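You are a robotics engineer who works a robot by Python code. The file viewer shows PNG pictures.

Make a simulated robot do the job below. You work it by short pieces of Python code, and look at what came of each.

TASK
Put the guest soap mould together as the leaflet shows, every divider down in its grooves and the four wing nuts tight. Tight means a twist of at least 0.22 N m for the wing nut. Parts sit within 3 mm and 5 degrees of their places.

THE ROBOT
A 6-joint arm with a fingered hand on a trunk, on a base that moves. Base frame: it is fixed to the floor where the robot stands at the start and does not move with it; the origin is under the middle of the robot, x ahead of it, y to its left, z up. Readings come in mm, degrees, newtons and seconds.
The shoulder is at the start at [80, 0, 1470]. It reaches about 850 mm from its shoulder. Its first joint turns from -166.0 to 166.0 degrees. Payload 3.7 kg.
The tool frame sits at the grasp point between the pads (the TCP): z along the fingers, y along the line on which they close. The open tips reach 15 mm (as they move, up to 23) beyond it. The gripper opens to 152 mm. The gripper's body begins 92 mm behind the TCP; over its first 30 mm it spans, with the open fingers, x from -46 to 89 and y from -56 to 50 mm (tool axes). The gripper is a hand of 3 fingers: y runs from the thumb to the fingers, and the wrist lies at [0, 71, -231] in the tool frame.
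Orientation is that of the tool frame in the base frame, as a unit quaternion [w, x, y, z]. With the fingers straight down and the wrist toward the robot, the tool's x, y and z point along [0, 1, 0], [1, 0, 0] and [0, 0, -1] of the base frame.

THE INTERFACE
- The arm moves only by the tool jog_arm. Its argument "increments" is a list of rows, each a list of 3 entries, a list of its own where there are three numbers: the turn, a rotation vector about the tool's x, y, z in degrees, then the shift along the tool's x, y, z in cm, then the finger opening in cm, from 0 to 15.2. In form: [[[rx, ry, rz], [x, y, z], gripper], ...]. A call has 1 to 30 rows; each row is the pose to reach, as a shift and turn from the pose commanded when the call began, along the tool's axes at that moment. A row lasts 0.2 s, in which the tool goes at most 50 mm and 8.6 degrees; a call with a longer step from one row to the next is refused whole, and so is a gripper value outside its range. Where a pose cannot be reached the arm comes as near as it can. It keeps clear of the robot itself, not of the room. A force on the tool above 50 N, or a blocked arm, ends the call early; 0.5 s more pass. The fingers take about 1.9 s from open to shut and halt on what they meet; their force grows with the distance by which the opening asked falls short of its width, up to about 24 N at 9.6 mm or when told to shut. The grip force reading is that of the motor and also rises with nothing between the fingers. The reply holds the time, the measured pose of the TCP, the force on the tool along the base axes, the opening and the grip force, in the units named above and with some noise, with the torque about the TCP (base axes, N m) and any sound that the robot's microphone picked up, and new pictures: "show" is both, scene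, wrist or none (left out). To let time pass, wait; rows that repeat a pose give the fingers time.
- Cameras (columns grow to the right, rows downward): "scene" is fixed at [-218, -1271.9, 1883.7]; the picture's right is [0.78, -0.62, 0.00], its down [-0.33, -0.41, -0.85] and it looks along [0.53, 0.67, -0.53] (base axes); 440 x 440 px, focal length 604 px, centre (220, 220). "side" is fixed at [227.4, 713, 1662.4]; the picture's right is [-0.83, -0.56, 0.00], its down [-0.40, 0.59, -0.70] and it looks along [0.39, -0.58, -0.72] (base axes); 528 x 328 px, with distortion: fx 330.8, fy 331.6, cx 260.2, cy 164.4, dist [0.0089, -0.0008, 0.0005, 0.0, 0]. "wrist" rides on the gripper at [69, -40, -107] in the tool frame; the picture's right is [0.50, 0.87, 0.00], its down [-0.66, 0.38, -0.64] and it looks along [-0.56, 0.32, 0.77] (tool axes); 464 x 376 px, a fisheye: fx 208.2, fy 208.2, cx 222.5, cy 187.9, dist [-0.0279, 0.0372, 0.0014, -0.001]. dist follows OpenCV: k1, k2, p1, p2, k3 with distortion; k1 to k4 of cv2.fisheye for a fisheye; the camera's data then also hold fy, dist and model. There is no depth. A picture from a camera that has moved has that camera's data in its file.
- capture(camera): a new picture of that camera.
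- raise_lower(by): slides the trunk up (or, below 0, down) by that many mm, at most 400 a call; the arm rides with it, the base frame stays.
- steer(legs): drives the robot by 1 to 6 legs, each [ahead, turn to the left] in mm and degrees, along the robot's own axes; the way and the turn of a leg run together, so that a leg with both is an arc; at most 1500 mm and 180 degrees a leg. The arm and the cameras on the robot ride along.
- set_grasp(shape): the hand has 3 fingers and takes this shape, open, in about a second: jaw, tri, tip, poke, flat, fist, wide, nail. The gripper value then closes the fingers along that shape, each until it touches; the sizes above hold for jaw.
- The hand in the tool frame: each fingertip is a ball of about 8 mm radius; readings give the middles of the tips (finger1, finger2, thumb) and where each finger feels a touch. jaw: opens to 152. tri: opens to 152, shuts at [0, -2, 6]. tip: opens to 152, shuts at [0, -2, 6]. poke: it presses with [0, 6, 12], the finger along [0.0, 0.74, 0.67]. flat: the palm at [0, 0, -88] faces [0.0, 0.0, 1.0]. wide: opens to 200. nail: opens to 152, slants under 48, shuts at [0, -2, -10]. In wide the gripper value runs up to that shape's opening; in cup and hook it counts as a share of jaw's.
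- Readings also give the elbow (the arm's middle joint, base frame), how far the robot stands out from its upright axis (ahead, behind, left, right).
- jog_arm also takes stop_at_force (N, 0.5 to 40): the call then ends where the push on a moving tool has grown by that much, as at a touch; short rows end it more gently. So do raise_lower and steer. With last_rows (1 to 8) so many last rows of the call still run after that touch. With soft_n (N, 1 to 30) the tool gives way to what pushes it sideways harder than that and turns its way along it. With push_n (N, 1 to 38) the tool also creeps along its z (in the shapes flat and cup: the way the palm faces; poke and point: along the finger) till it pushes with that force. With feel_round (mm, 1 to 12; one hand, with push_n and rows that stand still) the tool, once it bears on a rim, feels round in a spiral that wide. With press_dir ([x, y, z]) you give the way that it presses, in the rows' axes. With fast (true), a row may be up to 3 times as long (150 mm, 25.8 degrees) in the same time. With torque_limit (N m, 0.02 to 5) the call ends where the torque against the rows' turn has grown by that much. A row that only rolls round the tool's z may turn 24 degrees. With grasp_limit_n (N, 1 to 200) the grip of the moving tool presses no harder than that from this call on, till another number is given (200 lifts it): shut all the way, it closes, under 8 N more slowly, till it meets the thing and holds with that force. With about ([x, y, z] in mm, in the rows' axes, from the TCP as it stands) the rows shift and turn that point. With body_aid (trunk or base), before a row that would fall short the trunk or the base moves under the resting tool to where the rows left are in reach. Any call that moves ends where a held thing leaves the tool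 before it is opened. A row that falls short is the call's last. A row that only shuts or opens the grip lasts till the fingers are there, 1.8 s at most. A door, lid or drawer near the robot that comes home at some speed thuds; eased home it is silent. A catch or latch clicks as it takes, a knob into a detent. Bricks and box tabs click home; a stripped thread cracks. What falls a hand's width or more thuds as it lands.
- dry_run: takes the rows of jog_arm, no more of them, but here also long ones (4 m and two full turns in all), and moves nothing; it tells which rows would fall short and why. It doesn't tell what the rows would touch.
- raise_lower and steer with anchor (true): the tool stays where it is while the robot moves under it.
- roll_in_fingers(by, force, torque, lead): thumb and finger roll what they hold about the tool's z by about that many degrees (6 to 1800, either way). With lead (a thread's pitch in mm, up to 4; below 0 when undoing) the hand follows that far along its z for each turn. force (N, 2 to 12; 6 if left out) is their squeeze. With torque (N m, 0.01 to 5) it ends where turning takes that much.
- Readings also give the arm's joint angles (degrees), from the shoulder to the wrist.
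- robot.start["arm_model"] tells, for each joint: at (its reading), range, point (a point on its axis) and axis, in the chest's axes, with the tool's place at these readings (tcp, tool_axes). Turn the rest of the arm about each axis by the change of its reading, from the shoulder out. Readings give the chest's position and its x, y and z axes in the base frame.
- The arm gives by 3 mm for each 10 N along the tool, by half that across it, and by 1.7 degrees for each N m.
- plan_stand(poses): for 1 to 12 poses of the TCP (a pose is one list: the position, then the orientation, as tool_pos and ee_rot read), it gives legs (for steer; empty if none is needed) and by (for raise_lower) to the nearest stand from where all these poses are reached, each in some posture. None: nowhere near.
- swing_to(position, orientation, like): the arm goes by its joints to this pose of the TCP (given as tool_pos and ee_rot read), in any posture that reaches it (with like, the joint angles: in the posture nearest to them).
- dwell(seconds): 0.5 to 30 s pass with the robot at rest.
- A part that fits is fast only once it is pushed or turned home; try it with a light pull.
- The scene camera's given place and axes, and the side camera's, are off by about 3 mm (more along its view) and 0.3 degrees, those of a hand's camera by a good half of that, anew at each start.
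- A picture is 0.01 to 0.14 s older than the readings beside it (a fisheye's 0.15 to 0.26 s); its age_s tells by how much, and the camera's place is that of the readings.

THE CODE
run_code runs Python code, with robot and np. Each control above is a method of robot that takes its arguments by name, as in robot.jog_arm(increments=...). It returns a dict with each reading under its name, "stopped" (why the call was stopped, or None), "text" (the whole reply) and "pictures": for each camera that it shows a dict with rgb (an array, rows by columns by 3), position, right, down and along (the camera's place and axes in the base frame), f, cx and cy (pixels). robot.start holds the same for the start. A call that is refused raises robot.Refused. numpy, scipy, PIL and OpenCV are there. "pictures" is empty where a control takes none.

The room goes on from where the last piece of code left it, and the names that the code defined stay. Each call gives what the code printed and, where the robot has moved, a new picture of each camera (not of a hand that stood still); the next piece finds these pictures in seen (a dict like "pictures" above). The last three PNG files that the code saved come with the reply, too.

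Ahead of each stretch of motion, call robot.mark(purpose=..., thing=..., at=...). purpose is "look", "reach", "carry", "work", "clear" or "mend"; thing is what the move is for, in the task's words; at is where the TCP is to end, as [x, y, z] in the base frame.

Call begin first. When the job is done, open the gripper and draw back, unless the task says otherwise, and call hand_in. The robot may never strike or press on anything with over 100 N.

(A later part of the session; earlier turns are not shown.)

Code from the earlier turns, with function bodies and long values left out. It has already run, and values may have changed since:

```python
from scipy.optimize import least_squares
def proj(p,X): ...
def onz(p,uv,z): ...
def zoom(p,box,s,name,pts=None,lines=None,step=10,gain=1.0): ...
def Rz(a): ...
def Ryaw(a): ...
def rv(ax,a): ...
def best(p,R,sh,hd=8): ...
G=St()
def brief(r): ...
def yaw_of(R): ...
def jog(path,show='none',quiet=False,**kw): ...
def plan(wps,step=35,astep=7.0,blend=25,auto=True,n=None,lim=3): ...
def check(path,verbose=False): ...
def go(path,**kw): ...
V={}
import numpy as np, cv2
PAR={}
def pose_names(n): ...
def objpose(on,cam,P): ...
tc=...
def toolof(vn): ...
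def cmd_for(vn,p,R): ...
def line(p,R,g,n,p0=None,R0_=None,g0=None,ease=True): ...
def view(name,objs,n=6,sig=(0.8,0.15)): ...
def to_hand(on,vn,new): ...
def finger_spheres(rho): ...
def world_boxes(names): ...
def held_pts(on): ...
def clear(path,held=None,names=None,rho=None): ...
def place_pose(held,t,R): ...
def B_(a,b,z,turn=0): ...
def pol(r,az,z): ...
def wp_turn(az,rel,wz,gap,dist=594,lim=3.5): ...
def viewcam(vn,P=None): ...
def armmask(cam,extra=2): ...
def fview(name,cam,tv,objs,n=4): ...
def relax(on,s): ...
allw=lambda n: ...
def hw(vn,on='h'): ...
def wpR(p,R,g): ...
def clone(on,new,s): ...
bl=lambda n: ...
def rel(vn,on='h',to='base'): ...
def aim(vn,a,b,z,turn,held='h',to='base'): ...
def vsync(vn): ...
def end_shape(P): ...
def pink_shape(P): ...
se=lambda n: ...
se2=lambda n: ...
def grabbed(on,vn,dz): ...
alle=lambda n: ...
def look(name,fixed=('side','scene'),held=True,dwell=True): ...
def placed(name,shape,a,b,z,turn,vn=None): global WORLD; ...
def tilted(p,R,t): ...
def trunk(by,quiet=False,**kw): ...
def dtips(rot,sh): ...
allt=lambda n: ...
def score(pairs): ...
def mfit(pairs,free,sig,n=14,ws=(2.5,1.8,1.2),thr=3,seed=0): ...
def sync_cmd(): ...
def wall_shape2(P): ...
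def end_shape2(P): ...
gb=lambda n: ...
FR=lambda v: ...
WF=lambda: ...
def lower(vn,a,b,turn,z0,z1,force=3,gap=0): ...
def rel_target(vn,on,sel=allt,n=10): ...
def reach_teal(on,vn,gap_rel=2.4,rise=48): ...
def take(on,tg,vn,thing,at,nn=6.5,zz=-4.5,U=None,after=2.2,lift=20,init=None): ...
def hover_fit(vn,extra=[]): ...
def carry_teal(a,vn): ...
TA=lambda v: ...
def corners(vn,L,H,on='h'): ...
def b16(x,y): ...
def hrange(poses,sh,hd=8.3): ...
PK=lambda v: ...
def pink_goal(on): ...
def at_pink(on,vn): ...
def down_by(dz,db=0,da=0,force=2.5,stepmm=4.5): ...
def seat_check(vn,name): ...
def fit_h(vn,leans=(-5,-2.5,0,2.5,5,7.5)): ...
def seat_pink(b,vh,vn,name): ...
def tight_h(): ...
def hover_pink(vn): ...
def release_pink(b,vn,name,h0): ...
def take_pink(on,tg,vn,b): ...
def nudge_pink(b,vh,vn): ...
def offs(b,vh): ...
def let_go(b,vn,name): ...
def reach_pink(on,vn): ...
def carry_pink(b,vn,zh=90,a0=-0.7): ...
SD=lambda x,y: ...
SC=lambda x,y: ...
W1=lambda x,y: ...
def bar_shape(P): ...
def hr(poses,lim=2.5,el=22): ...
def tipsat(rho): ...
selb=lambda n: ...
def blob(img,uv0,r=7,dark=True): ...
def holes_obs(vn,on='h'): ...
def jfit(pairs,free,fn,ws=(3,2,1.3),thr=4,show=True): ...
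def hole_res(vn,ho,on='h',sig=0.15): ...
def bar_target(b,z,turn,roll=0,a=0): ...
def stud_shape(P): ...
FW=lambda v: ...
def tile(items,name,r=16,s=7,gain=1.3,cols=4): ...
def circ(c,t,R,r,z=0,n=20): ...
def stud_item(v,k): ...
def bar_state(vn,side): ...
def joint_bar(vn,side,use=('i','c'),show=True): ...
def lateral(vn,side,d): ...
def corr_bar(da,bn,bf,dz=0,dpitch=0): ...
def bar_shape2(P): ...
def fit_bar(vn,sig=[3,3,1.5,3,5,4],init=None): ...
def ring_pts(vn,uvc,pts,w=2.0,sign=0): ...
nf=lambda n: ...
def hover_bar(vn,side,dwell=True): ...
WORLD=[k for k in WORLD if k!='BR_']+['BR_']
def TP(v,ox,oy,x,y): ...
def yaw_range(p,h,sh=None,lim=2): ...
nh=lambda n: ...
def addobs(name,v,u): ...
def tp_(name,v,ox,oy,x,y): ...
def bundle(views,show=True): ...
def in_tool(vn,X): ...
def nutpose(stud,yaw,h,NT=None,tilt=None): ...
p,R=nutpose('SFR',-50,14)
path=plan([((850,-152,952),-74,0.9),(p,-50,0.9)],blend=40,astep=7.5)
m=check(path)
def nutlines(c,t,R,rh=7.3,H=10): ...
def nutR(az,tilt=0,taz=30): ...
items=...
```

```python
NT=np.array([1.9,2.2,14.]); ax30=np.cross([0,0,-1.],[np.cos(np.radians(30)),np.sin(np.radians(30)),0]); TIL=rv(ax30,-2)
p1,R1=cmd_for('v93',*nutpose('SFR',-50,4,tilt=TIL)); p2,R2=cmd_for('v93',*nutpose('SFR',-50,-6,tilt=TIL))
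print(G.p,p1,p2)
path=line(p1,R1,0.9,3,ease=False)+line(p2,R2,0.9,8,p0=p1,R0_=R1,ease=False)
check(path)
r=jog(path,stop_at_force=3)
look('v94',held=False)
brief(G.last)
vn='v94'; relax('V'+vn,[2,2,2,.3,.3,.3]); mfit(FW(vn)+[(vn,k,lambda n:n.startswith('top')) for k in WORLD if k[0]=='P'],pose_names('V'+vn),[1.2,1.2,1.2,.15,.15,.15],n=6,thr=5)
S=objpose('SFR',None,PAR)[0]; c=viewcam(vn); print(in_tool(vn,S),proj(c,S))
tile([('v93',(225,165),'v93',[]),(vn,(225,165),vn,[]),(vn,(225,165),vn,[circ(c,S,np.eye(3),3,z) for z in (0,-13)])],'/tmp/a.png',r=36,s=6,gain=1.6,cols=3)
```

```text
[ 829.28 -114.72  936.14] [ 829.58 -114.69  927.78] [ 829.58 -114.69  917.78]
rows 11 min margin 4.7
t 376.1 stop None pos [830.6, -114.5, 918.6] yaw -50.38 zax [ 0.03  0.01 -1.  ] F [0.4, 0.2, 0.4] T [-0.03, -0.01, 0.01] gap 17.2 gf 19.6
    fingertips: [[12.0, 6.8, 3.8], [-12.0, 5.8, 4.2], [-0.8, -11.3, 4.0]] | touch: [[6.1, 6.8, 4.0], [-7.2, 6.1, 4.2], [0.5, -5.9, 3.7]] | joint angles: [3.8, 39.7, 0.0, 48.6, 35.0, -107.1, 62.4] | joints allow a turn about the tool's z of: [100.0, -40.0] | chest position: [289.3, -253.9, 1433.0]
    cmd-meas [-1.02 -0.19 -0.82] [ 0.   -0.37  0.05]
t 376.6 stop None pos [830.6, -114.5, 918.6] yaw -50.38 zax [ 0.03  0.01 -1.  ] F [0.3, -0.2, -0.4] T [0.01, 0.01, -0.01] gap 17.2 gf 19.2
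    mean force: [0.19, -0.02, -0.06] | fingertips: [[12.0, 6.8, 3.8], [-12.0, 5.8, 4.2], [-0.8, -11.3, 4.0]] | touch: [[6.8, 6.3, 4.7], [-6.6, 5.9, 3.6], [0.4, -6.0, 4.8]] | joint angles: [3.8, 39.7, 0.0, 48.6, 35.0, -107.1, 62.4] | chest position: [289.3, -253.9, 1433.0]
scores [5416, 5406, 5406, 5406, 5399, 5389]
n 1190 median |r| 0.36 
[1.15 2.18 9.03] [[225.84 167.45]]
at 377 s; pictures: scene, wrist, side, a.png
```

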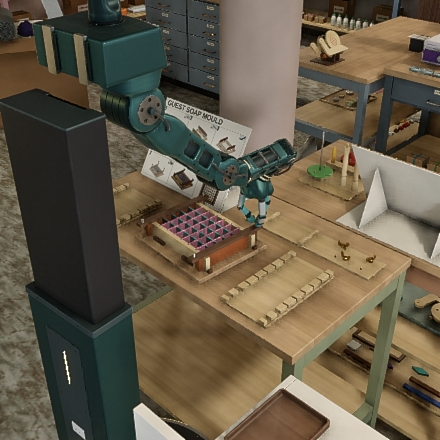

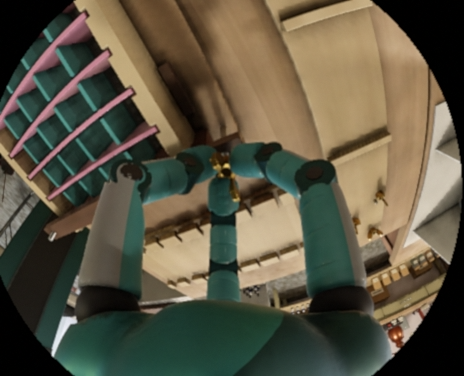

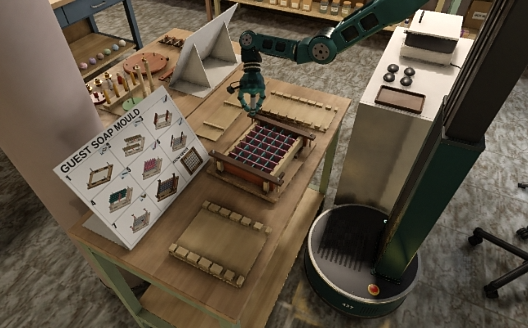

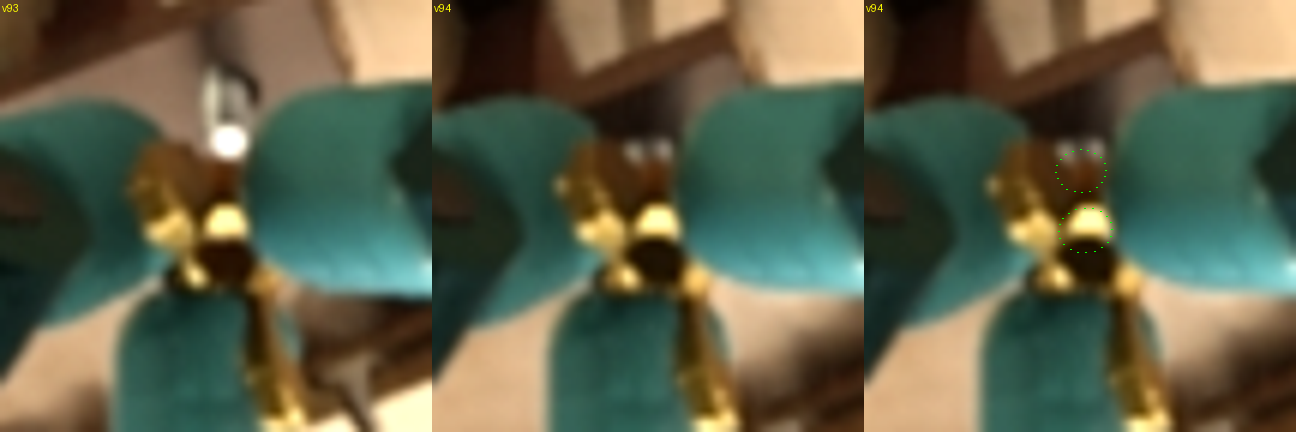

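```python
path=line(G.p+[0,0,-7],G.R,0.9,7,ease=False)
r=jog(path,stop_at_force=3)
look('v95',held=False)
brief(G.last)
def fitview(vn):
    relax('V'+vn,[2,2,2,.3,.3,.3]); mfit(FW(vn)+[(vn,k,lambda n:n.startswith('top')) for k in WORLD if k[0]=='P'],pose_names('V'+vn),[1.2,1.2,1.2,.15,.15,.15],n=6,thr=5)
vn='v95'; fitview(vn)
S=objpose('SFR',None,PAR)[0]; c=viewcam(vn); print(in_tool(vn,S),proj(c,S))
tile([('v94',(225,165),'v94',[]),(vn,(225,165),vn,[]),(vn,(225,165),vn,[circ(c,S,np.eye(3),3,z) for z in (0,-13)])],'/tmp/a.png',r=36,s=6,gain=1.6,cols=3)
```

```text
t 378.9 stop stopped in row 7: the force on the tool changed by as much as was asked; the commanded pose now lies on the row's line, as far along as the tool got pos [829.6, -114.3, 911.6] yaw -50.38 zax [ 0.03  0.01 -1.  ] F [1.5, -0.8, 0.7] T [-0.02, -0.02, 0.02] gap 17.2 gf 19.3
    fingertips: [[12.0, 6.8, 3.8], [-12.0, 5.8, 4.2], [-0.8, -11.3, 4.0]] | touch: [[7.4, 6.4, 3.4], [-7.3, 5.6, 4.3], [1.4, -5.9, 3.1]] | joint angles: [3.8, 40.0, 0.0, 46.7, 34.7, -105.9, 61.4] | joints allow a turn about the tool's z of: [100.0, -40.0] | chest position: [289.3, -254.0, 1433.0] | stopped in row 7: the force on the tool changed by as much as was asked; the commanded pose now lies on the row's line, as far along as the tool got
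    cmd-meas [0. 0. 0.] [0. 0. 0.]
t 379.4 stop None pos [829.5, -114.3, 911.6] yaw -50.38 zax [ 0.03  0.01 -1.  ] F [2.2, -0.9, -0.3] T [-0.03, 0.0, 0.03] gap 17.2 gf 20.9
    mean force: [1.02, -0.8, 0.32] | fingertips: [[12.0, 6.8, 3.8], [-12.0, 5.8, 4.2], [-0.8, -11.3, 4.0]] | touch: [[6.3, 5.2, 3.9], [-7.1, 6.2, 4.1], [0.8, -6.0, 4.3]] | joint angles: [3.7, 39.8, 0.0, 47.1, 34.7, -106.0, 61.6] | chest position: [289.8, -254.3, 1433.0]
scores [5253, 5250, 5247, 5224, 5201, 3748]
n 1158 median |r| 0.37 
[1.72 1.88 4.2 ] [[225.97 170.84]]
at 379 s; pictures: scene, wrist, side, a.png
```

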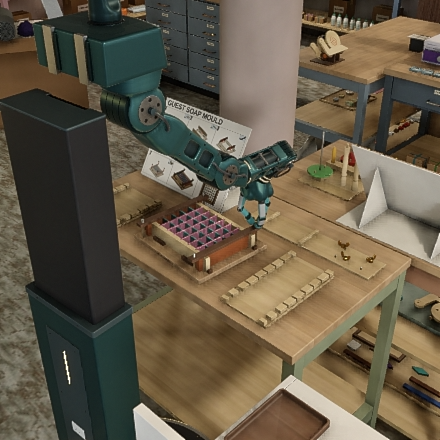

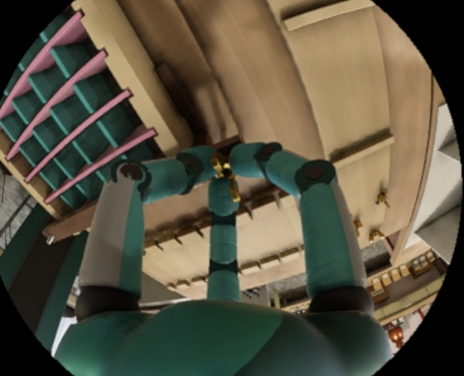

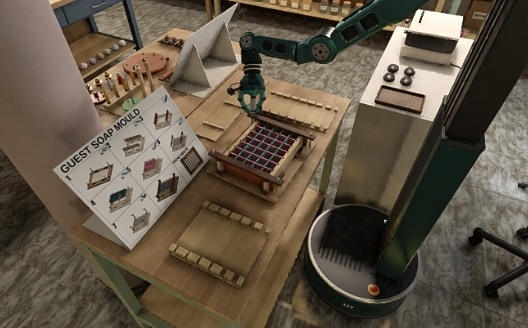

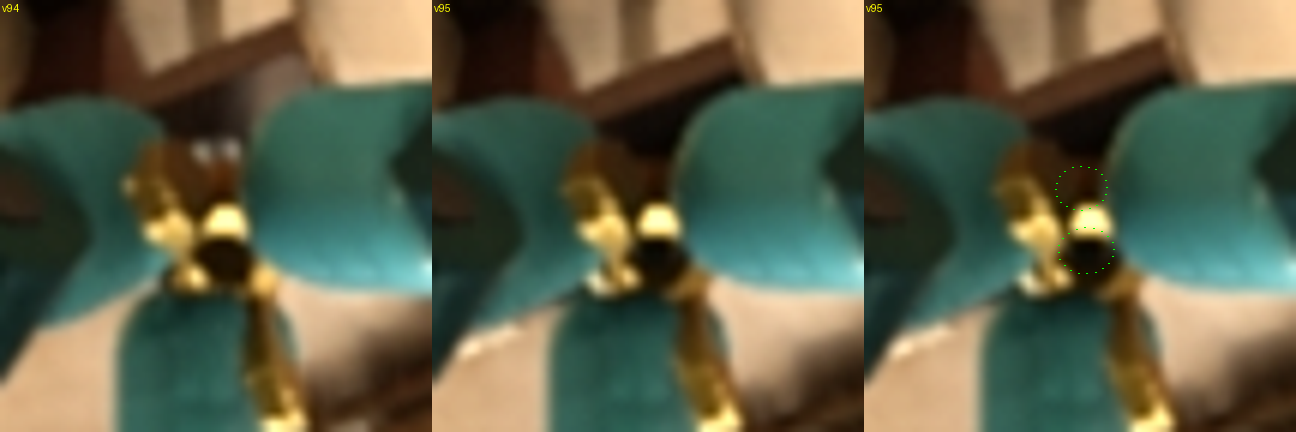

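```python
def turn_path(piv,deg,gap,step=8.0,dz=0,p0=None,R0_=None):
    p0=G.p if p0 is None else p0; R0_=G.R if R0_ is None else R0_
    n=int(np.ceil(abs(deg)/step+0.8)); v=np.ones(n)
    if n>=3: v[0]=0.6; v[-1]=0.6
    s=np.cumsum(v)/v.sum(); C=p0+R0_@piv
    return [(C+Rz(deg*a)@(p0-C)+[0,0,dz*a],Rz(deg*a)@R0_,gap) for a in s]
path=turn_path(np.array([1.8,2.0,9]),-100,0.9)
check(path)
robot.mark(purpose='work',thing='first wing nut',at=[float(x) for x in path[-1][0]])
r=jog(path,push_n=3,torque_limit=0.25)
print(r['text'])
look('v96',held=False)
brief(G.last)
vn='v96'; fitview(vn)
S=objpose('SFR',None,PAR)[0]; c=viewcam(vn); print(in_tool(vn,S),proj(c,S))
tile([('v95',(225,165),'v95',[]),(vn,(225,165),vn,[]),(vn,(225,165),vn,[circ(c,S,np.eye(3),3,z) for z in (0,-13)])],'/tmp/a.png',r=36,s=6,gain=1.6,cols=3)
```

```text
rows 14 min margin 9.9
t 382.8 stop None pos [832.5, -115.4, 911.6] yaw -150.16 zax [ 0.01 -0.03 -1.  ] F [0.1, -4.3, 2.5] T [-0.02, 0.0, 0.05] gap 17.6 gf 21.0
    fingertips: [[12.0, 6.8, 3.8], [-12.0, 5.8, 4.2], [-0.8, -11.3, 4.0]] | touch: [[6.9, 6.9, 4.0], [-6.8, 4.5, 3.6], [1.0, -6.0, 3.9]] | joint angles: [-2.1, 20.1, 0.0, 81.4, 10.1, -63.2, 161.6] | joints allow a turn about the tool's z of: [0.0, -120.0] | chest position: [287.5, -256.1, 1433.2]
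    cmd-meas [0. 0. 0.] [0. 0. 0.]
time_s: 382.8
tool_pos: [832.5, -115.4, 911.6]
ee_rot: [0.011, 0.865, -0.501, 0.011]
wrist_force: [0.1, -4.3, 2.5]
ft_torque: [-0.02, 0.0, 0.05]
finger_gap: 17.6
grip_force: 21.0
shape: jaw
fingertips: [[12.0, 6.8, 3.8], [-12.0, 5.8, 4.2], [-0.8, -11.3, 4.0]]
touch: [[6.9, 6.9, 4.0], [-6.8, 4.5, 3.6], [1.0, -6.0, 3.9]]
joint angles: [-2.1, 20.1, 0.0, 81.4, 10.1, -63.2, 161.6]
elbow: [513.2, -203.6, 1124.3]
joints allow a turn about the tool's z of: [0.0, -120.0]
trunk travel left (down, up): [-793.0, 47.0]
robot x, y, heading: [288.9, -251.7, 11.6]
stands out: [645.0, 268.0, 304.0, 304.0]
chest position: [287.5, -256.1, 1433.2]
chest axes: [[0.9802, 0.198, 0.0006], [-0.198, 0.9802, 0.0009], [-0.0004, -0.001, 1.0]]
t 383.3 stop None pos [832.5, -115.4, 911.5] yaw -150.16 zax [ 0.01 -0.03 -1.  ] F [0.2, -5.2, 2.7] T [-0.04, 0.02, 0.04] gap 17.7 gf 21.5
    mean force: [0.2, -4.93, 3.61] | fingertips: [[12.0, 6.8, 3.8], [-12.0, 5.8, 4.2], [-0.8, -11.3, 4.0]] | touch: [[6.2, 5.7, 3.2], [-7.5, 5.3, 3.9], [0.9, -6.4, 3.7]] | joint angles: [-2.1, 20.1, 0.0, 81.4, 10.1, -63.2, 161.6] | chest position: [287.6, -256.0, 1433.2]
scores [2344, 2344, 2343, 2339, 2336, 2323]
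n 671 median |r| 0.40 
[1.22 1.87 1.93] [[225.6  173.45]]
at 383 s; pictures: scene, wrist, side, a.png
```

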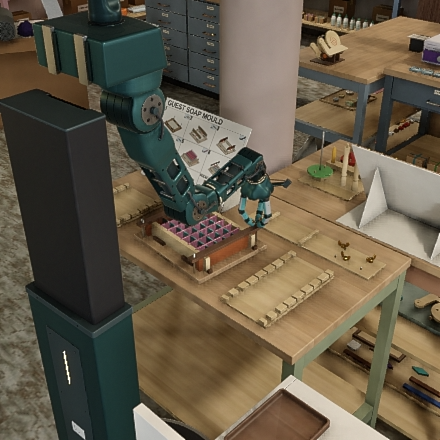

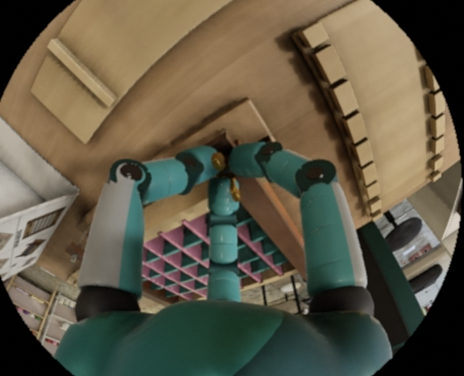

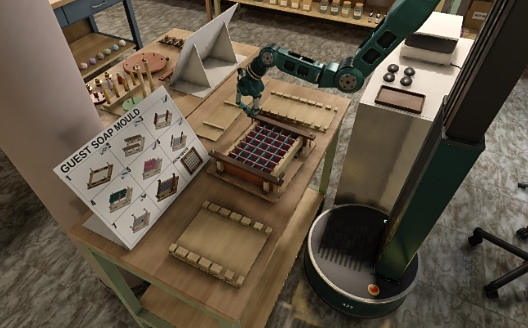

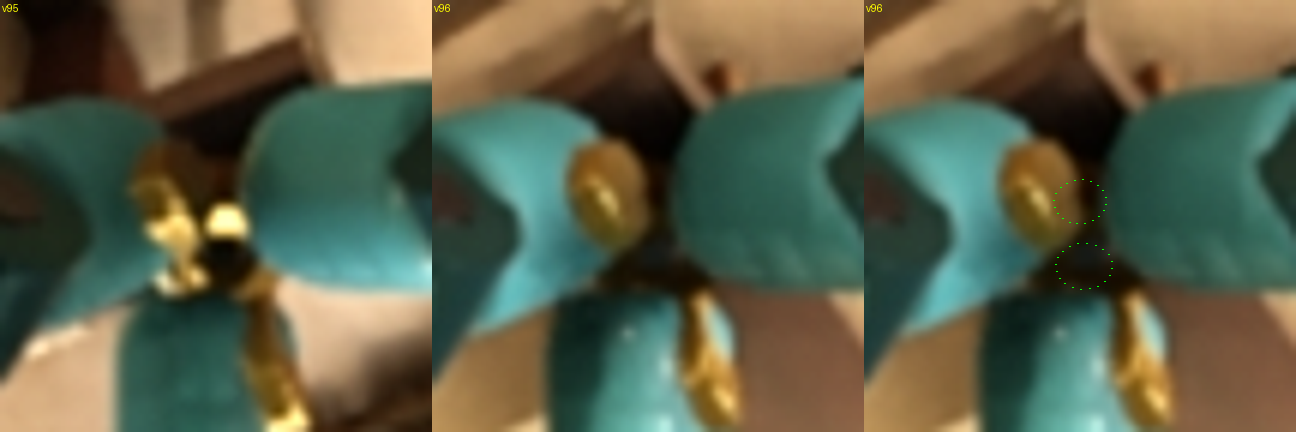

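```python
print(sync_cmd(),G.p)
path=line(G.p+[0,-0.7,3.2],G.R,0.9,3,ease=False); path+=[path[-1]]*2
r=jog(path)
view('v97',WORLD)
tile([('v96',(225,165),'v96',[]),('v97',(225,165),'v97',[])],'/tmp/a.png',r=36,s=7,gain=2.2,cols=2)
```

```text
(array([ 1.03,  2.99, -1.23]), array([ 0.12, -0.08, -0.17])) [ 833.53 -112.41  910.37]
t 384.8 stop None pos [832.8, -113.2, 912.6] yaw -150.16 zax [ 0.01 -0.03 -1.  ] F [-0.2, -5.2, -1.4] T [-0.03, 0.04, 0.05] gap 16.7 gf 20.0
    mean force: [0.87, -4.47, -1.8] | fingertips: [[12.0, 6.8, 3.8], [-12.0, 5.8, 4.2], [-0.8, -11.3, 4.0]] | touch: [[6.6, 5.6, 4.0], [-6.6, 4.4, 4.1], [1.0, -5.6, 4.1]] | joint angles: [-2.1, 20.1, 0.0, 81.8, 10.0, -63.6, 161.7] | joints allow a turn about the tool's z of: [0.0, -120.0] | chest position: [290.8, -254.7, 1432.5]
    cmd-meas [0.73 0.09 0.97] [ 0.17  0.02 -0.17]
at 385 s; pictures: scene, wrist, side, a.png
```

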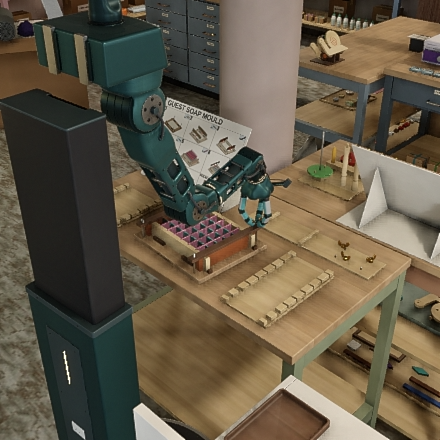

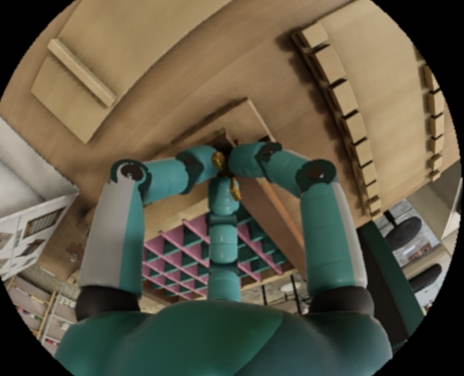

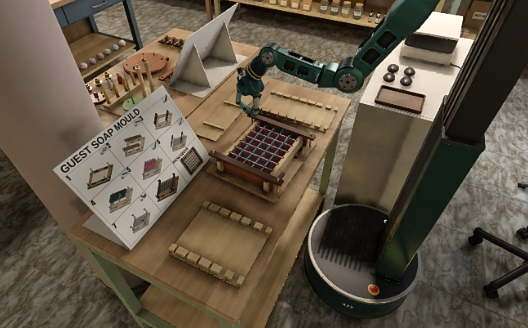

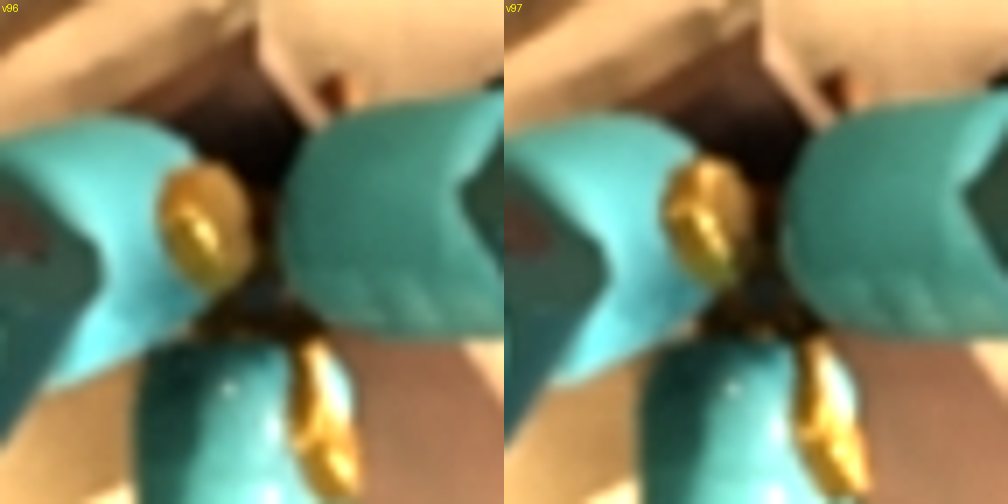

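```python
p=G.p+[0,-1,2]; R=Ryaw(yaw_of(G.R))
path=[(G.p.copy(),G.R.copy(),2.2)]+line(p,R,4.8,2,g0=2.2,ease=False)
r=jog(path)
look('v98',held=False); brief(G.last)
vn='v98'; fitview(vn)
S=objpose('SFR',None,PAR)[0]; c=viewcam(vn); print(in_tool(vn,S),proj(c,S))
zoom(V[vn],(185,130,265,210),10,'/tmp/a.png',gain=1.8)
```

```text
t 387.1 stop None pos [833.5, -112.9, 914.1] yaw -150.16 zax [ 0.  0. -1.] F [0.1, 0.1, -0.5] T [0.0, 0.02, 0.03] gap 46.4 gf 0.0
    fingertips: [[26.8, 15.9, 6.1], [-27.9, 15.8, 6.2], [-0.5, -30.5, 6.3]] | joint angles: [-1.1, 20.0, 0.0, 82.2, 12.3, -63.9, 161.1] | joints allow a turn about the tool's z of: [0.0, -120.0] | chest position: [290.5, -254.4, 1433.2]
    cmd-meas [ 0.03 -1.21  1.47] [-0.1   0.06 -0.17]
t 387.6 stop None pos [833.5, -112.9, 914.1] yaw -150.16 zax [ 0.  0. -1.] F [-0.4, 0.0, 0.5] T [-0.02, 0.03, -0.01] gap 48.3 gf 0.0
    mean force: [0.28, 0.06, 0.11] | fingertips: [[26.8, 15.9, 6.1], [-27.9, 15.8, 6.2], [-0.6, -32.5, 5.7]] | joint angles: [-1.1, 20.0, 0.0, 82.2, 12.3, -63.9, 161.1] | chest position: [290.5, -254.5, 1433.2]
scores [2891, 2886, 2886, 2885, 2884, 2882]
n 857 median |r| 0.43 
[2.6  1.86 4.87] [[226.62 169.28]]
at 388 s; pictures: scene, wrist, side, a.png
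```

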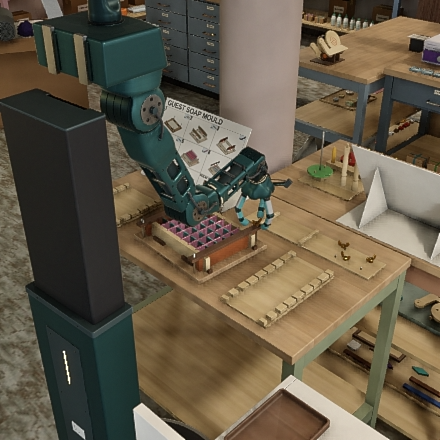

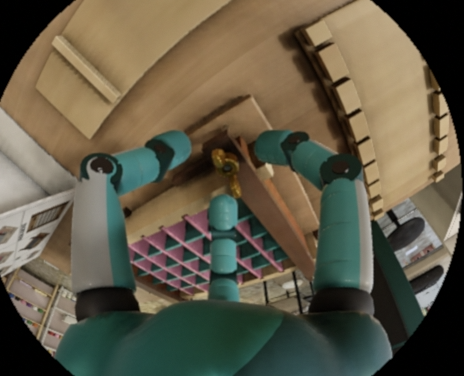

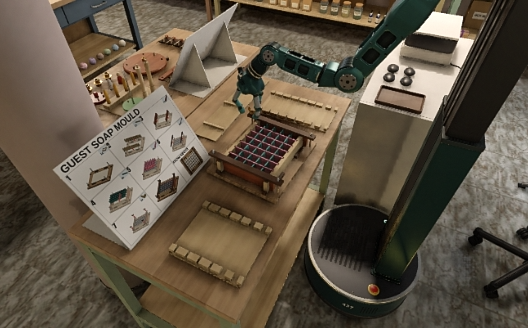

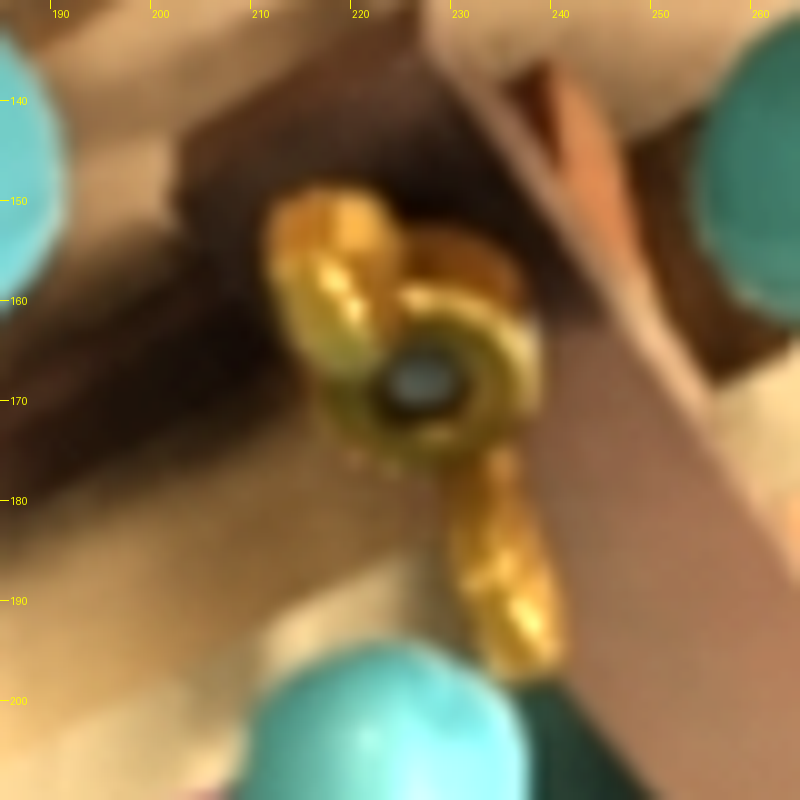

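```python
UF={'f1':np.array([np.cos(np.radians(30)),np.sin(np.radians(30)),0]),'f2':np.array([np.cos(np.radians(150)),np.sin(np.radians(150)),0]),'th':np.array([0,-1.,0])}
def tipof(f,gap):
    rho=8+gap*5
    return UF[f]*rho+[0,0,6]
def stud_cmd(vn,stud,uv=None):
    """stud top in command space, from view vn (uv: pixel of the stud's top, if read)"""
    S=objpose(stud,None,PAR)[0]
    if uv is not None: S=onz(viewcam(vn),uv,S[2])[0]
    cp,cR=V[vn]['cmd']; return cp+cR@in_tool(vn,S)
def orbit(Sc,f,a0,deg,yaw0,yaw1,gap0,gap1,r0,h0,h1,r=17.0,dS=np.zeros(3),st=24,lead=2,hs=None):
    """ball of finger f circles clockwise about Sc from base azimuth a0 by deg"""
    n=int(np.ceil(deg/st)); out=[]
    for i in range(1,n+1):
        s=i/n; a=np.radians(a0-deg*s); k=min(1,i/lead) if lead else 1
        rr=r0+(r-r0)*k; g=gap0+(gap1-gap0)*min(1,i/3); y=yaw0+(yaw1-yaw0)*s
        h=h0+(h1-h0)*s
        if hs is not None: h=hs+(h-hs)*k
        b=Sc+dS*s+[rr*np.cos(a),rr*np.sin(a),h]; R=Ryaw(y)
        out.append((b-R@tipof(f,g),R,g))
    return out
Sc=stud_cmd('v98','SFR',(227.2,168.3)); print(Sc)
b=G.p+G.R@tipof('f1',4.8)-Sc; a0=np.degrees(np.arctan2(b[1],b[0])); print(b,a0)
wa=onz(viewcam('v98'),(237,193),objpose('SFR',None,PAR)[0][2]+10)[0]-objpose('SFR',None,PAR)[0]; print('far wing',wa,np.degrees(np.arctan2(wa[1],wa[0])))
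path=orbit(Sc,'f1',a0,432,yaw_of(G.R),-62,4.8,6.5,np.hypot(*b[:2]),5,4.2,dS=np.array([-0.3,1.8,-0.8]),hs=b[2])
check(path,True); clear(path)
```

```text
[ 833.67 -117.99  910.7 ]
[ -0.33 -28.11  -1.13] -90.66694307554539
far wing [-13.44   0.06  10.  ] 179.7505661975875
[ 821. -104.  919.] -145 tilt 0 5.4 [ -2.  19.  85.  15. -66. 158.]
[815. -92. 922.] -141 tilt 0 5.9 [ -3.  19.  86.  17. -68. 154.]
[807. -84. 921.] -136 tilt 0 6.5 [ -4.  18.  86.  20. -69. 150.]
[803. -77. 921.] -131 tilt 0 6.5 [ -4.  18.  86.  22. -71. 145.]
[802. -72. 921.] -126 tilt 0 6.5 [ -4.  19.  85.  25. -72. 141.]
[804. -68. 921.] -121 tilt 0 6.5 [ -4.  20.  83.  28. -74. 136.]
[808. -67. 921.] -116 tilt 0 6.5 [ -3.  22.  81.  30. -76. 130.]
[812. -69. 921.] -111 tilt 0 6.5 [ -2.  23.  78.  33. -78. 125.]
[816. -74. 921.] -106 tilt 0 6.5 [ -1.  25.  76.  35. -81. 119.]
[818. -82. 921.] -101 tilt 0 6.5 [  0.  26.  74.  37. -84. 114.]
[818. -91. 921.] -96 tilt 0 6.5 [  2.  27.  73.  38. -87. 108.]
[ 815. -101.  921.] -91 tilt 0 6.5 [  3.  27.  72.  39. -91. 103.]
[ 810. -110.  921.] -87 tilt 0 6.5 [  4.  27.  72.  40. -94.  99.]
[ 803. -117.  920.] -82 tilt 0 6.5 [  5.  26.  73.  40. -98.  95.]
[ 794. -122.  920.] -77 tilt 0 6.5 [   5.   26.   74.   41. -102.   91.]
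[ 787. -124.  920.] -72 tilt 0 6.5 [   5.   26.   74.   41. -105.   87.]
[ 780. -123.  920.] -67 tilt 0 6.5 [   5.   25.   74.   40. -108.   84.]
[ 777. -120.  920.] -62 tilt 0 6.5 [   4.   26.   74.   40. -111.   80.]
rows 18 min margin 4.4
9:BR_/h 5:stud/h 4:stud/h 4:stud/h 2:stud/h 1:stud/h 1:stud/h 2:stud/h 2:stud/h 2:stud/h 4:stud/h 5:stud/h 4:stud/h 4:stud/h 5:stud/h 4:stud/h 3:stud/h 3:stud/h
at 388 s; pictures: none, as the robot has not moved
```

```python
robot.mark(purpose='work',thing='first wing nut',at=[float(x) for x in path[-1][0]])
r=jog(path,stop_at_force=5)
look('v99',held=False); brief(G.last)
vn='v99'; fitview(vn)
S=objpose('SFR',None,PAR)[0]; c=viewcam(vn); uv=proj(c,S)[0]; print(in_tool(vn,S),uv)
tile([(vn,uv,vn,[]),(vn,uv,vn,[circ(c,S,np.eye(3),3,0),circ(c,S,np.eye(3),7.3,0,40)])],'/tmp/a.png',r=40,s=8,gain=1.6,cols=2)
```

```text
t 390.6 stop stopped in row 6: the force on the tool changed by as much as was asked; the commanded pose now lies on the row's line, as far along as the tool got pos [801.6, -74.6, 918.2] yaw -128.17 zax [-0.   -0.01 -1.  ] F [-0.3, -0.5, 0.2] T [-0.01, 0.03, -0.03] gap 64.8 gf 0.1
    fingertips: [[33.8, 19.0, 6.5], [-35.1, 19.6, 6.1], [-0.2, -40.6, 5.9]] | touch: [[35.6, 11.3, 6.1], -, -] | joint angles: [-4.3, 18.7, 0.0, 85.4, 23.1, -71.6, 142.9] | joints allow a turn about the tool's z of: [20.0, -100.0] | chest position: [290.7, -254.3, 1433.2] | stopped in row 6: the force on the tool changed by as much as was asked; the commanded pose now lies on the row's line, as far along as the tool got
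    cmd-meas [0. 0. 0.] [0. 0. 0.]
t 391.1 stop None pos [801.6, -74.7, 918.4] yaw -128.17 zax [ 0.   -0.01 -1.  ] F [0.0, -0.4, -0.3] T [0.02, -0.03, -0.03] gap 65.2 gf 0.0
    mean force: [-0.58, 0.02, 0.01] | fingertips: [[36.0, 20.4, 6.6], [-35.1, 19.6, 6.1], [-0.2, -40.6, 5.9]] | joint angles: [-4.2, 18.7, 0.0, 85.5, 23.2, -71.6, 142.8] | chest position: [290.7, -254.1, 1433.2]
scores [3848, 3843, 3843, 3843, 3843, 3832]
n 982 median |r| 0.35 
[49.68 12.66  9.59] [282.07 116.99]
at 391 s; pictures: scene, wrist, side, a.png
```

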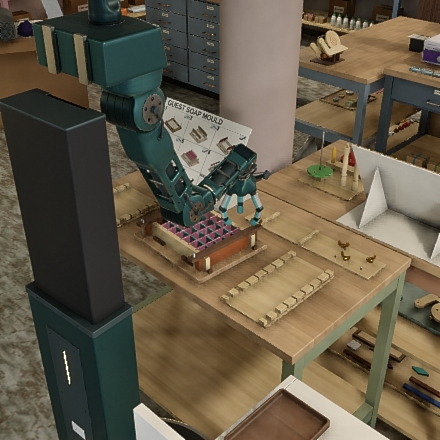

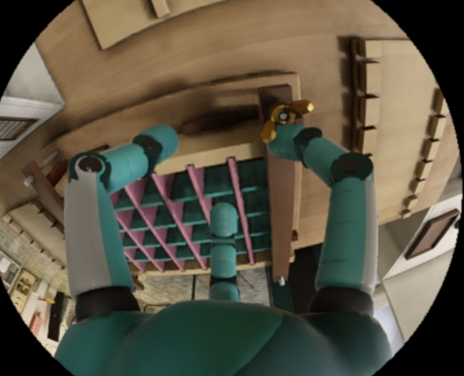

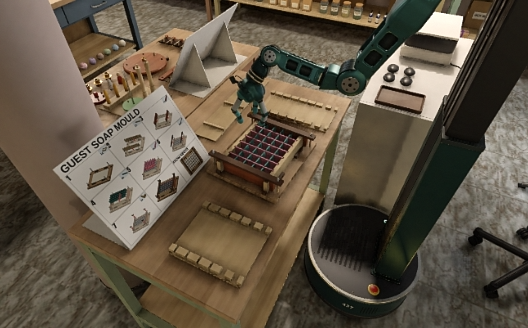

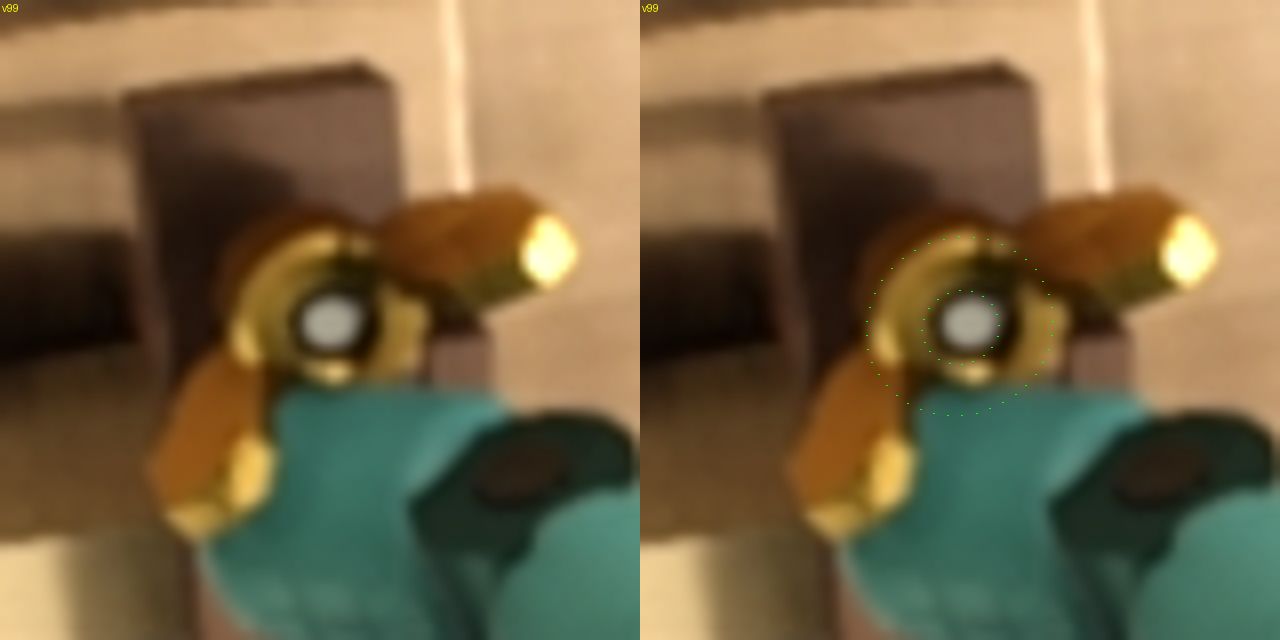

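```python
vn='v99'; c=viewcam(vn); S=objpose('SFR',None,PAR)[0]
S1=onz(c,(283.4,116.5),S[2])[0]; print('stud',S1,S1-S)
def wingfit(c,S1,ua,ub,x0=(0,16,10)):
    f=lambda x: np.r_[proj(c,S1+[x[1]*np.cos(np.radians(x[0])),x[1]*np.sin(np.radians(x[0])),x[2]])[0]-ua, proj(c,S1+[-x[1]*np.cos(np.radians(x[0])),-x[1]*np.sin(np.radians(x[0])),x[2]])[0]-ub]
    best_=min((least_squares(f,[a,x0[1],x0[2]]) for a in (0,90,180,270)),key=lambda s:s.cost+(s.x[1]<0)*1e3)
    return best_.x.round(1),best_.fun.round(2)
print('tips',wingfit(c,S1,(310.5,107.5),(268.5,140)))
print('outer',wingfit(c,S1,(303,101),(262,133)))
pt,Rt_=toolof(vn); b=pt+Rt_@np.array([36,20.4,6.6])-S1; print('ball',b,np.hypot(*b[:2]),np.degrees(np.arctan2(b[1],b[0])))
vn='v98'; c=viewcam(vn); S2=onz(c,(227.2,168.3),S[2])[0]; print(S2-S,'tips',wingfit(c,S2,(218.5,163),(237.5,195.5)))
for l in G.log[-3:]: print(l['text'][:600])
```

```text
stud [ 832.32 -115.44  908.14] [ 0.26 -0.83  0.  ]
tips (array([-53.6,  15.2,  11.8]), array([-0.57,  0.35, -0.52,  0.42]))
outer (array([-54.1,  16.2,  -0.3]), array([ 0.93, -0.59,  0.86, -0.7 ]))
ball [-15.78   3.26   3.04] 16.10929202152283 168.33536761730977
[ 0.48 -0.71  0.  ] tips (array([355.1,  13.6,  12.5]), array([-0.99,  0.06, -1.12, -0.01]))
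time_s: 387.6
tool_pos: [833.5, -112.9, 914.1]
ee_rot: [-0.001, 0.865, -0.501, 0.0]
wrist_force: [-0.4, 0.0, 0.5]
mean force: [0.28, 0.06, 0.11]
ft_torque: [-0.02, 0.03, -0.01]
finger_gap: 48.3
grip_force: 0.0
shape: jaw
fingertips: [[26.8, 15.9, 6.1], [-27.9, 15.8, 6.2], [-0.6, -32.5, 5.7]]
joint angles: [-1.1, 20.0, 0.0, 82.2, 12.3, -63.9, 161.1]
elbow: [513.1, -206.8, 1121.5]
trunk travel left (down, up): [-793.0, 47.0]
robot x, y, heading: [288.9, -251.7, 11.6]
stands out: [645.0, 268.0, 304.0, 304.0]
chest position: [290.5, -254.5, 1433.2]
chest axes: [[0.9802, 0.1979, 0.0], [-0.1979, 0.9
time_s: 390.6
tool_pos: [801.6, -74.6, 918.2]
ee_rot: [0.003, 0.945, -0.327, 0.001]
wrist_force: [-0.3, -0.5, 0.2]
ft_torque: [-0.01, 0.03, -0.03]
finger_gap: 64.8
grip_force: 0.1
shape: jaw
fingertips: [[33.8, 19.0, 6.5], [-35.1, 19.6, 6.1], [-0.2, -40.6, 5.9]]
touch: [[35.6, 11.3, 6.1], -, -]
joint angles: [-4.3, 18.7, 0.0, 85.4, 23.1, -71.6, 142.9]
elbow: [504.4, -197.5, 1121.1]
joints allow a turn about the tool's z of: [20.0, -100.0]
trunk travel left (down, up): [-793.0, 47.0]
robot x, y, heading: [289.0, -251.7, 11.6]
stands out: [643.0, 268.0, 304.0, 304.0]
chest position: [290.7, -254
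time_s: 391.1
tool_pos: [801.6, -74.7, 918.4]
ee_rot: [0.003, 0.945, -0.327, 0.002]
wrist_force: [0.0, -0.4, -0.3]
mean force: [-0.58, 0.02, 0.01]
ft_torque: [0.02, -0.03, -0.03]
finger_gap: 65.2
grip_force: 0.0
shape: jaw
fingertips: [[36.0, 20.4, 6.6], [-35.1, 19.6, 6.1], [-0.2, -40.6, 5.9]]
joint angles: [-4.2, 18.7, 0.0, 85.5, 23.2, -71.6, 142.8]
elbow: [505.6, -199.8, 1120.6]
trunk travel left (down, up): [-793.0, 47.0]
robot x, y, heading: [289.0, -251.7, 11.6]
stands out: [643.0, 268.0, 304.0, 304.0]
chest position: [290.7, -254.1, 1433.2]
chest axes: [[0.9802, 0.1981, -0.0002], [-0.198
at 391 s; pictures: none, as the robot has not moved
```

```python
Sc=stud_cmd('v99','SFR',(283.4,116.5)); print(Sc)
b=G.p+G.R@tipof('f1',6.5)-Sc; a0=np.degrees(np.arctan2(b[1],b[0])); print(b,a0)
path=orbit(Sc,'f1',a0,120,yaw_of(G.R),-103,6.5,6.5,np.hypot(*b[:2]),5,5,r=17.8,dS=np.array([-0.1,0.5,-0.2]),hs=b[2],st=20,lead=1)
path+=[path[-1]]*2
check(path)
r=jog(path,stop_at_force=7.5)
look('v100',held=False); brief(G.last)
vn='v100'; fitview(vn)
S=objpose('SFR',None,PAR)[0]; c=viewcam(vn); uv=proj(c,S)[0]; print(in_tool(vn,S),uv)
tile([(vn,uv,vn,[]),(vn,uv,vn,[circ(c,S,np.eye(3),3,0),circ(c,S,np.eye(3),7.3,0,40)])],'/tmp/a.png',r=40,s=8,gain=1.6,cols=2)
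```

```text
[ 833.09 -116.15  908.87]
[-16.43   3.92   3.57] 166.59407315412454
rows 8 min margin 32.9
t 393.1 stop None pos [815.5, -75.7, 920.4] yaw -103.10 zax [ 0.  0. -1.] F [-1.1, 2.9, 1.7] T [-0.09, -0.02, 0.05] gap 65.0 gf 0.1
    mean force: [-0.68, 1.95, 1.87] | fingertips: [[36.0, 20.4, 6.6], [-36.4, 20.7, 5.9], [-0.2, -40.6, 5.9]] | touch: [[41.0, 30.6, 2.2], -, -] | joint angles: [-0.8, 25.2, 0.0, 75.0, 36.1, -82.2, 115.9] | joints allow a turn about the tool's z of: [50.0, -90.0] | chest position: [289.0, -253.6, 1433.2]
    cmd-meas [ 0.1   0.6  -0.73] [-0.1   0.13  0.1 ]
t 393.7 stop None pos [815.4, -76.1, 919.9] yaw -103.10 zax [ 0.  0. -1.] F [0.0, 1.8, 1.2] T [-0.06, -0.03, 0.03] gap 65.8 gf 0.0
    mean force: [-0.48, 2.11, 1.48] | fingertips: [[37.2, 21.0, 6.5], [-36.4, 20.7, 5.9], [-0.2, -40.6, 5.9]] | touch: [[40.1, 31.4, 2.3], -, -] | joint angles: [-0.7, 25.2, 0.0, 74.9, 36.1, -82.2, 115.9] | chest position: [289.1, -253.7, 1433.2]
scores [3559, 3553, 3553, 3553, 3549, 3348]
n 893 median |r| 0.34 
[26.21 35.34 11.85] [285.82 159.58]
at 394 s; pictures: scene, wrist, side, a.png
```

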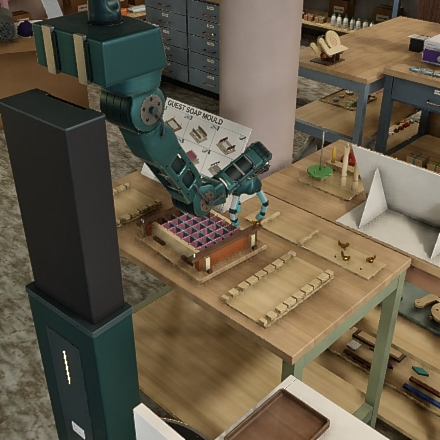

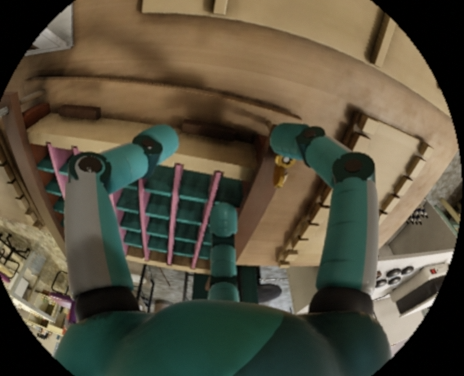

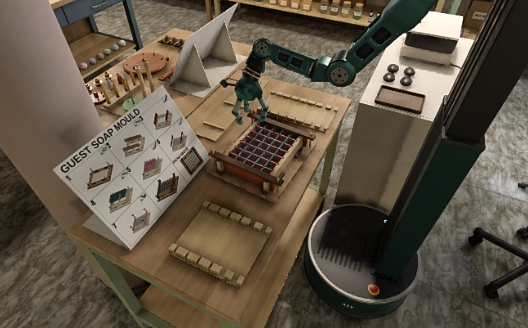

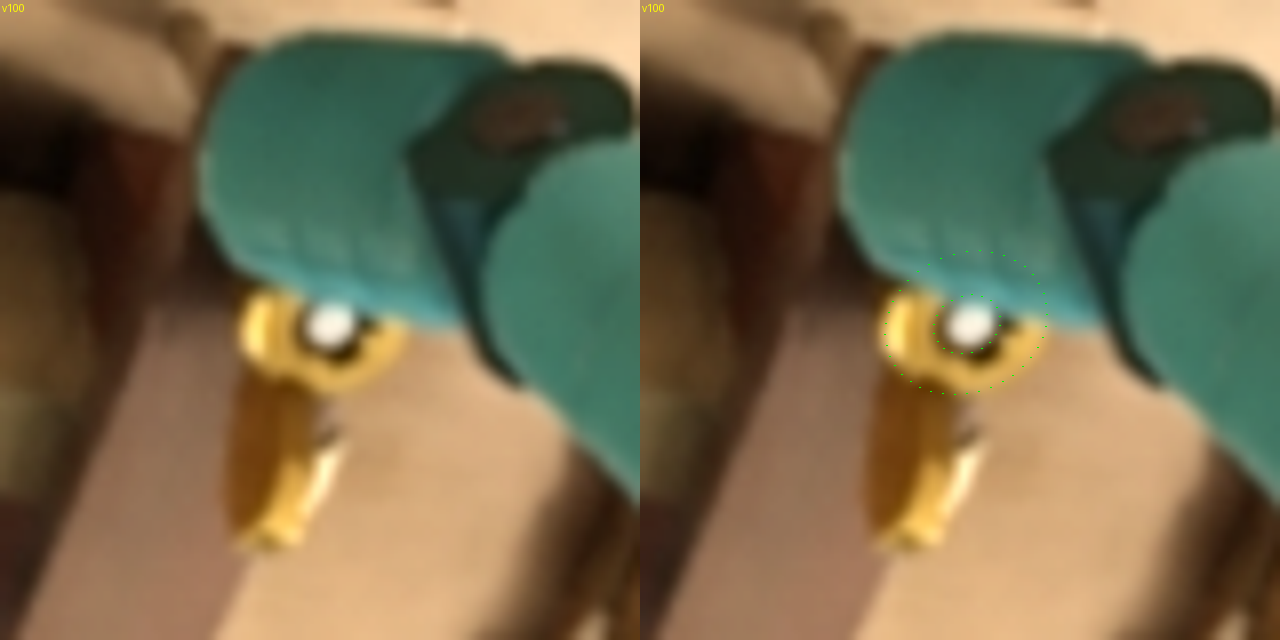

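```python
Sc=stud_cmd('v100','SFR',(286.2,159.5)); print(Sc)
b=G.p+G.R@tipof('f1',6.5)-Sc; a0=np.degrees(np.arctan2(b[1],b[0])); print(b,a0)
path=orbit(Sc,'f1',a0,540,yaw_of(G.R),-68,6.5,6.5,np.hypot(*b[:2]),5,3.8,r=17.8,dS=np.array([-0.1,0.5,-0.2]),hs=b[2],st=20,lead=2)
path+=[path[-1]]*2
check(path)
r=jog(path,stop_at_force=7.5)
look('v101',held=False); brief(G.last)
vn='v101'; fitview(vn)
S=objpose('SFR',None,PAR)[0]; c=viewcam(vn); uv=proj(c,S)[0]; print(in_tool(vn,S),uv)
tile([(vn,uv,vn,[]),(vn,uv,vn,[circ(c,S,np.eye(3),3,0),circ(c,S,np.eye(3),7.3,0,40)])],'/tmp/a.png',r=40,s=8,gain=1.6,cols=2)
```

```text
[ 833.34 -115.66  907.82]
[11.88 12.94  5.85] 47.43913775692188
rows 29 min margin 7.9
t 401.3 stop None pos [780.5, -121.3, 918.5] yaw -67.99 zax [ 0.01 -0.   -1.  ] F [-0.7, 0.0, -0.2] T [-0.01, -0.01, -0.03] gap 65.4 gf 0.2
    mean force: [-0.22, -0.1, 0.05] | fingertips: [[34.7, 19.6, 6.1], [-36.4, 20.7, 5.9], [-0.2, -40.6, 5.9]] | joint angles: [4.8, 25.1, 0.0, 74.9, 40.4, -107.3, 84.4] | joints allow a turn about the tool's z of: [90.0, -10.0] | chest position: [289.2, -253.9, 1433.5]
    cmd-meas [ 0.6  -1.33 -1.08] [ 0.16  0.38 -0.01]
t 401.8 stop None pos [780.3, -121.5, 918.4] yaw -67.99 zax [ 0.01 -0.   -1.  ] F [-0.4, 0.1, -0.2] T [-0.01, -0.02, 0.01] gap 65.4 gf 0.0
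    mean force: [0.06, -0.1, -0.29] | fingertips: [[34.7, 19.6, 6.1], [-36.4, 20.7, 5.9], [-0.2, -40.6, 5.9]] | joint angles: [4.9, 25.1, 0.0, 74.9, 40.4, -107.3, 84.4] | chest position: [289.1, -253.8, 1433.5]
scores [4840, 4831, 4826, 4826, 4819, 4760]
n 1212 median |r| 0.28 
[51.21 13.   10.46] [283.63 114.83]
at 402 s; pictures: scene, wrist, side, a.png
```

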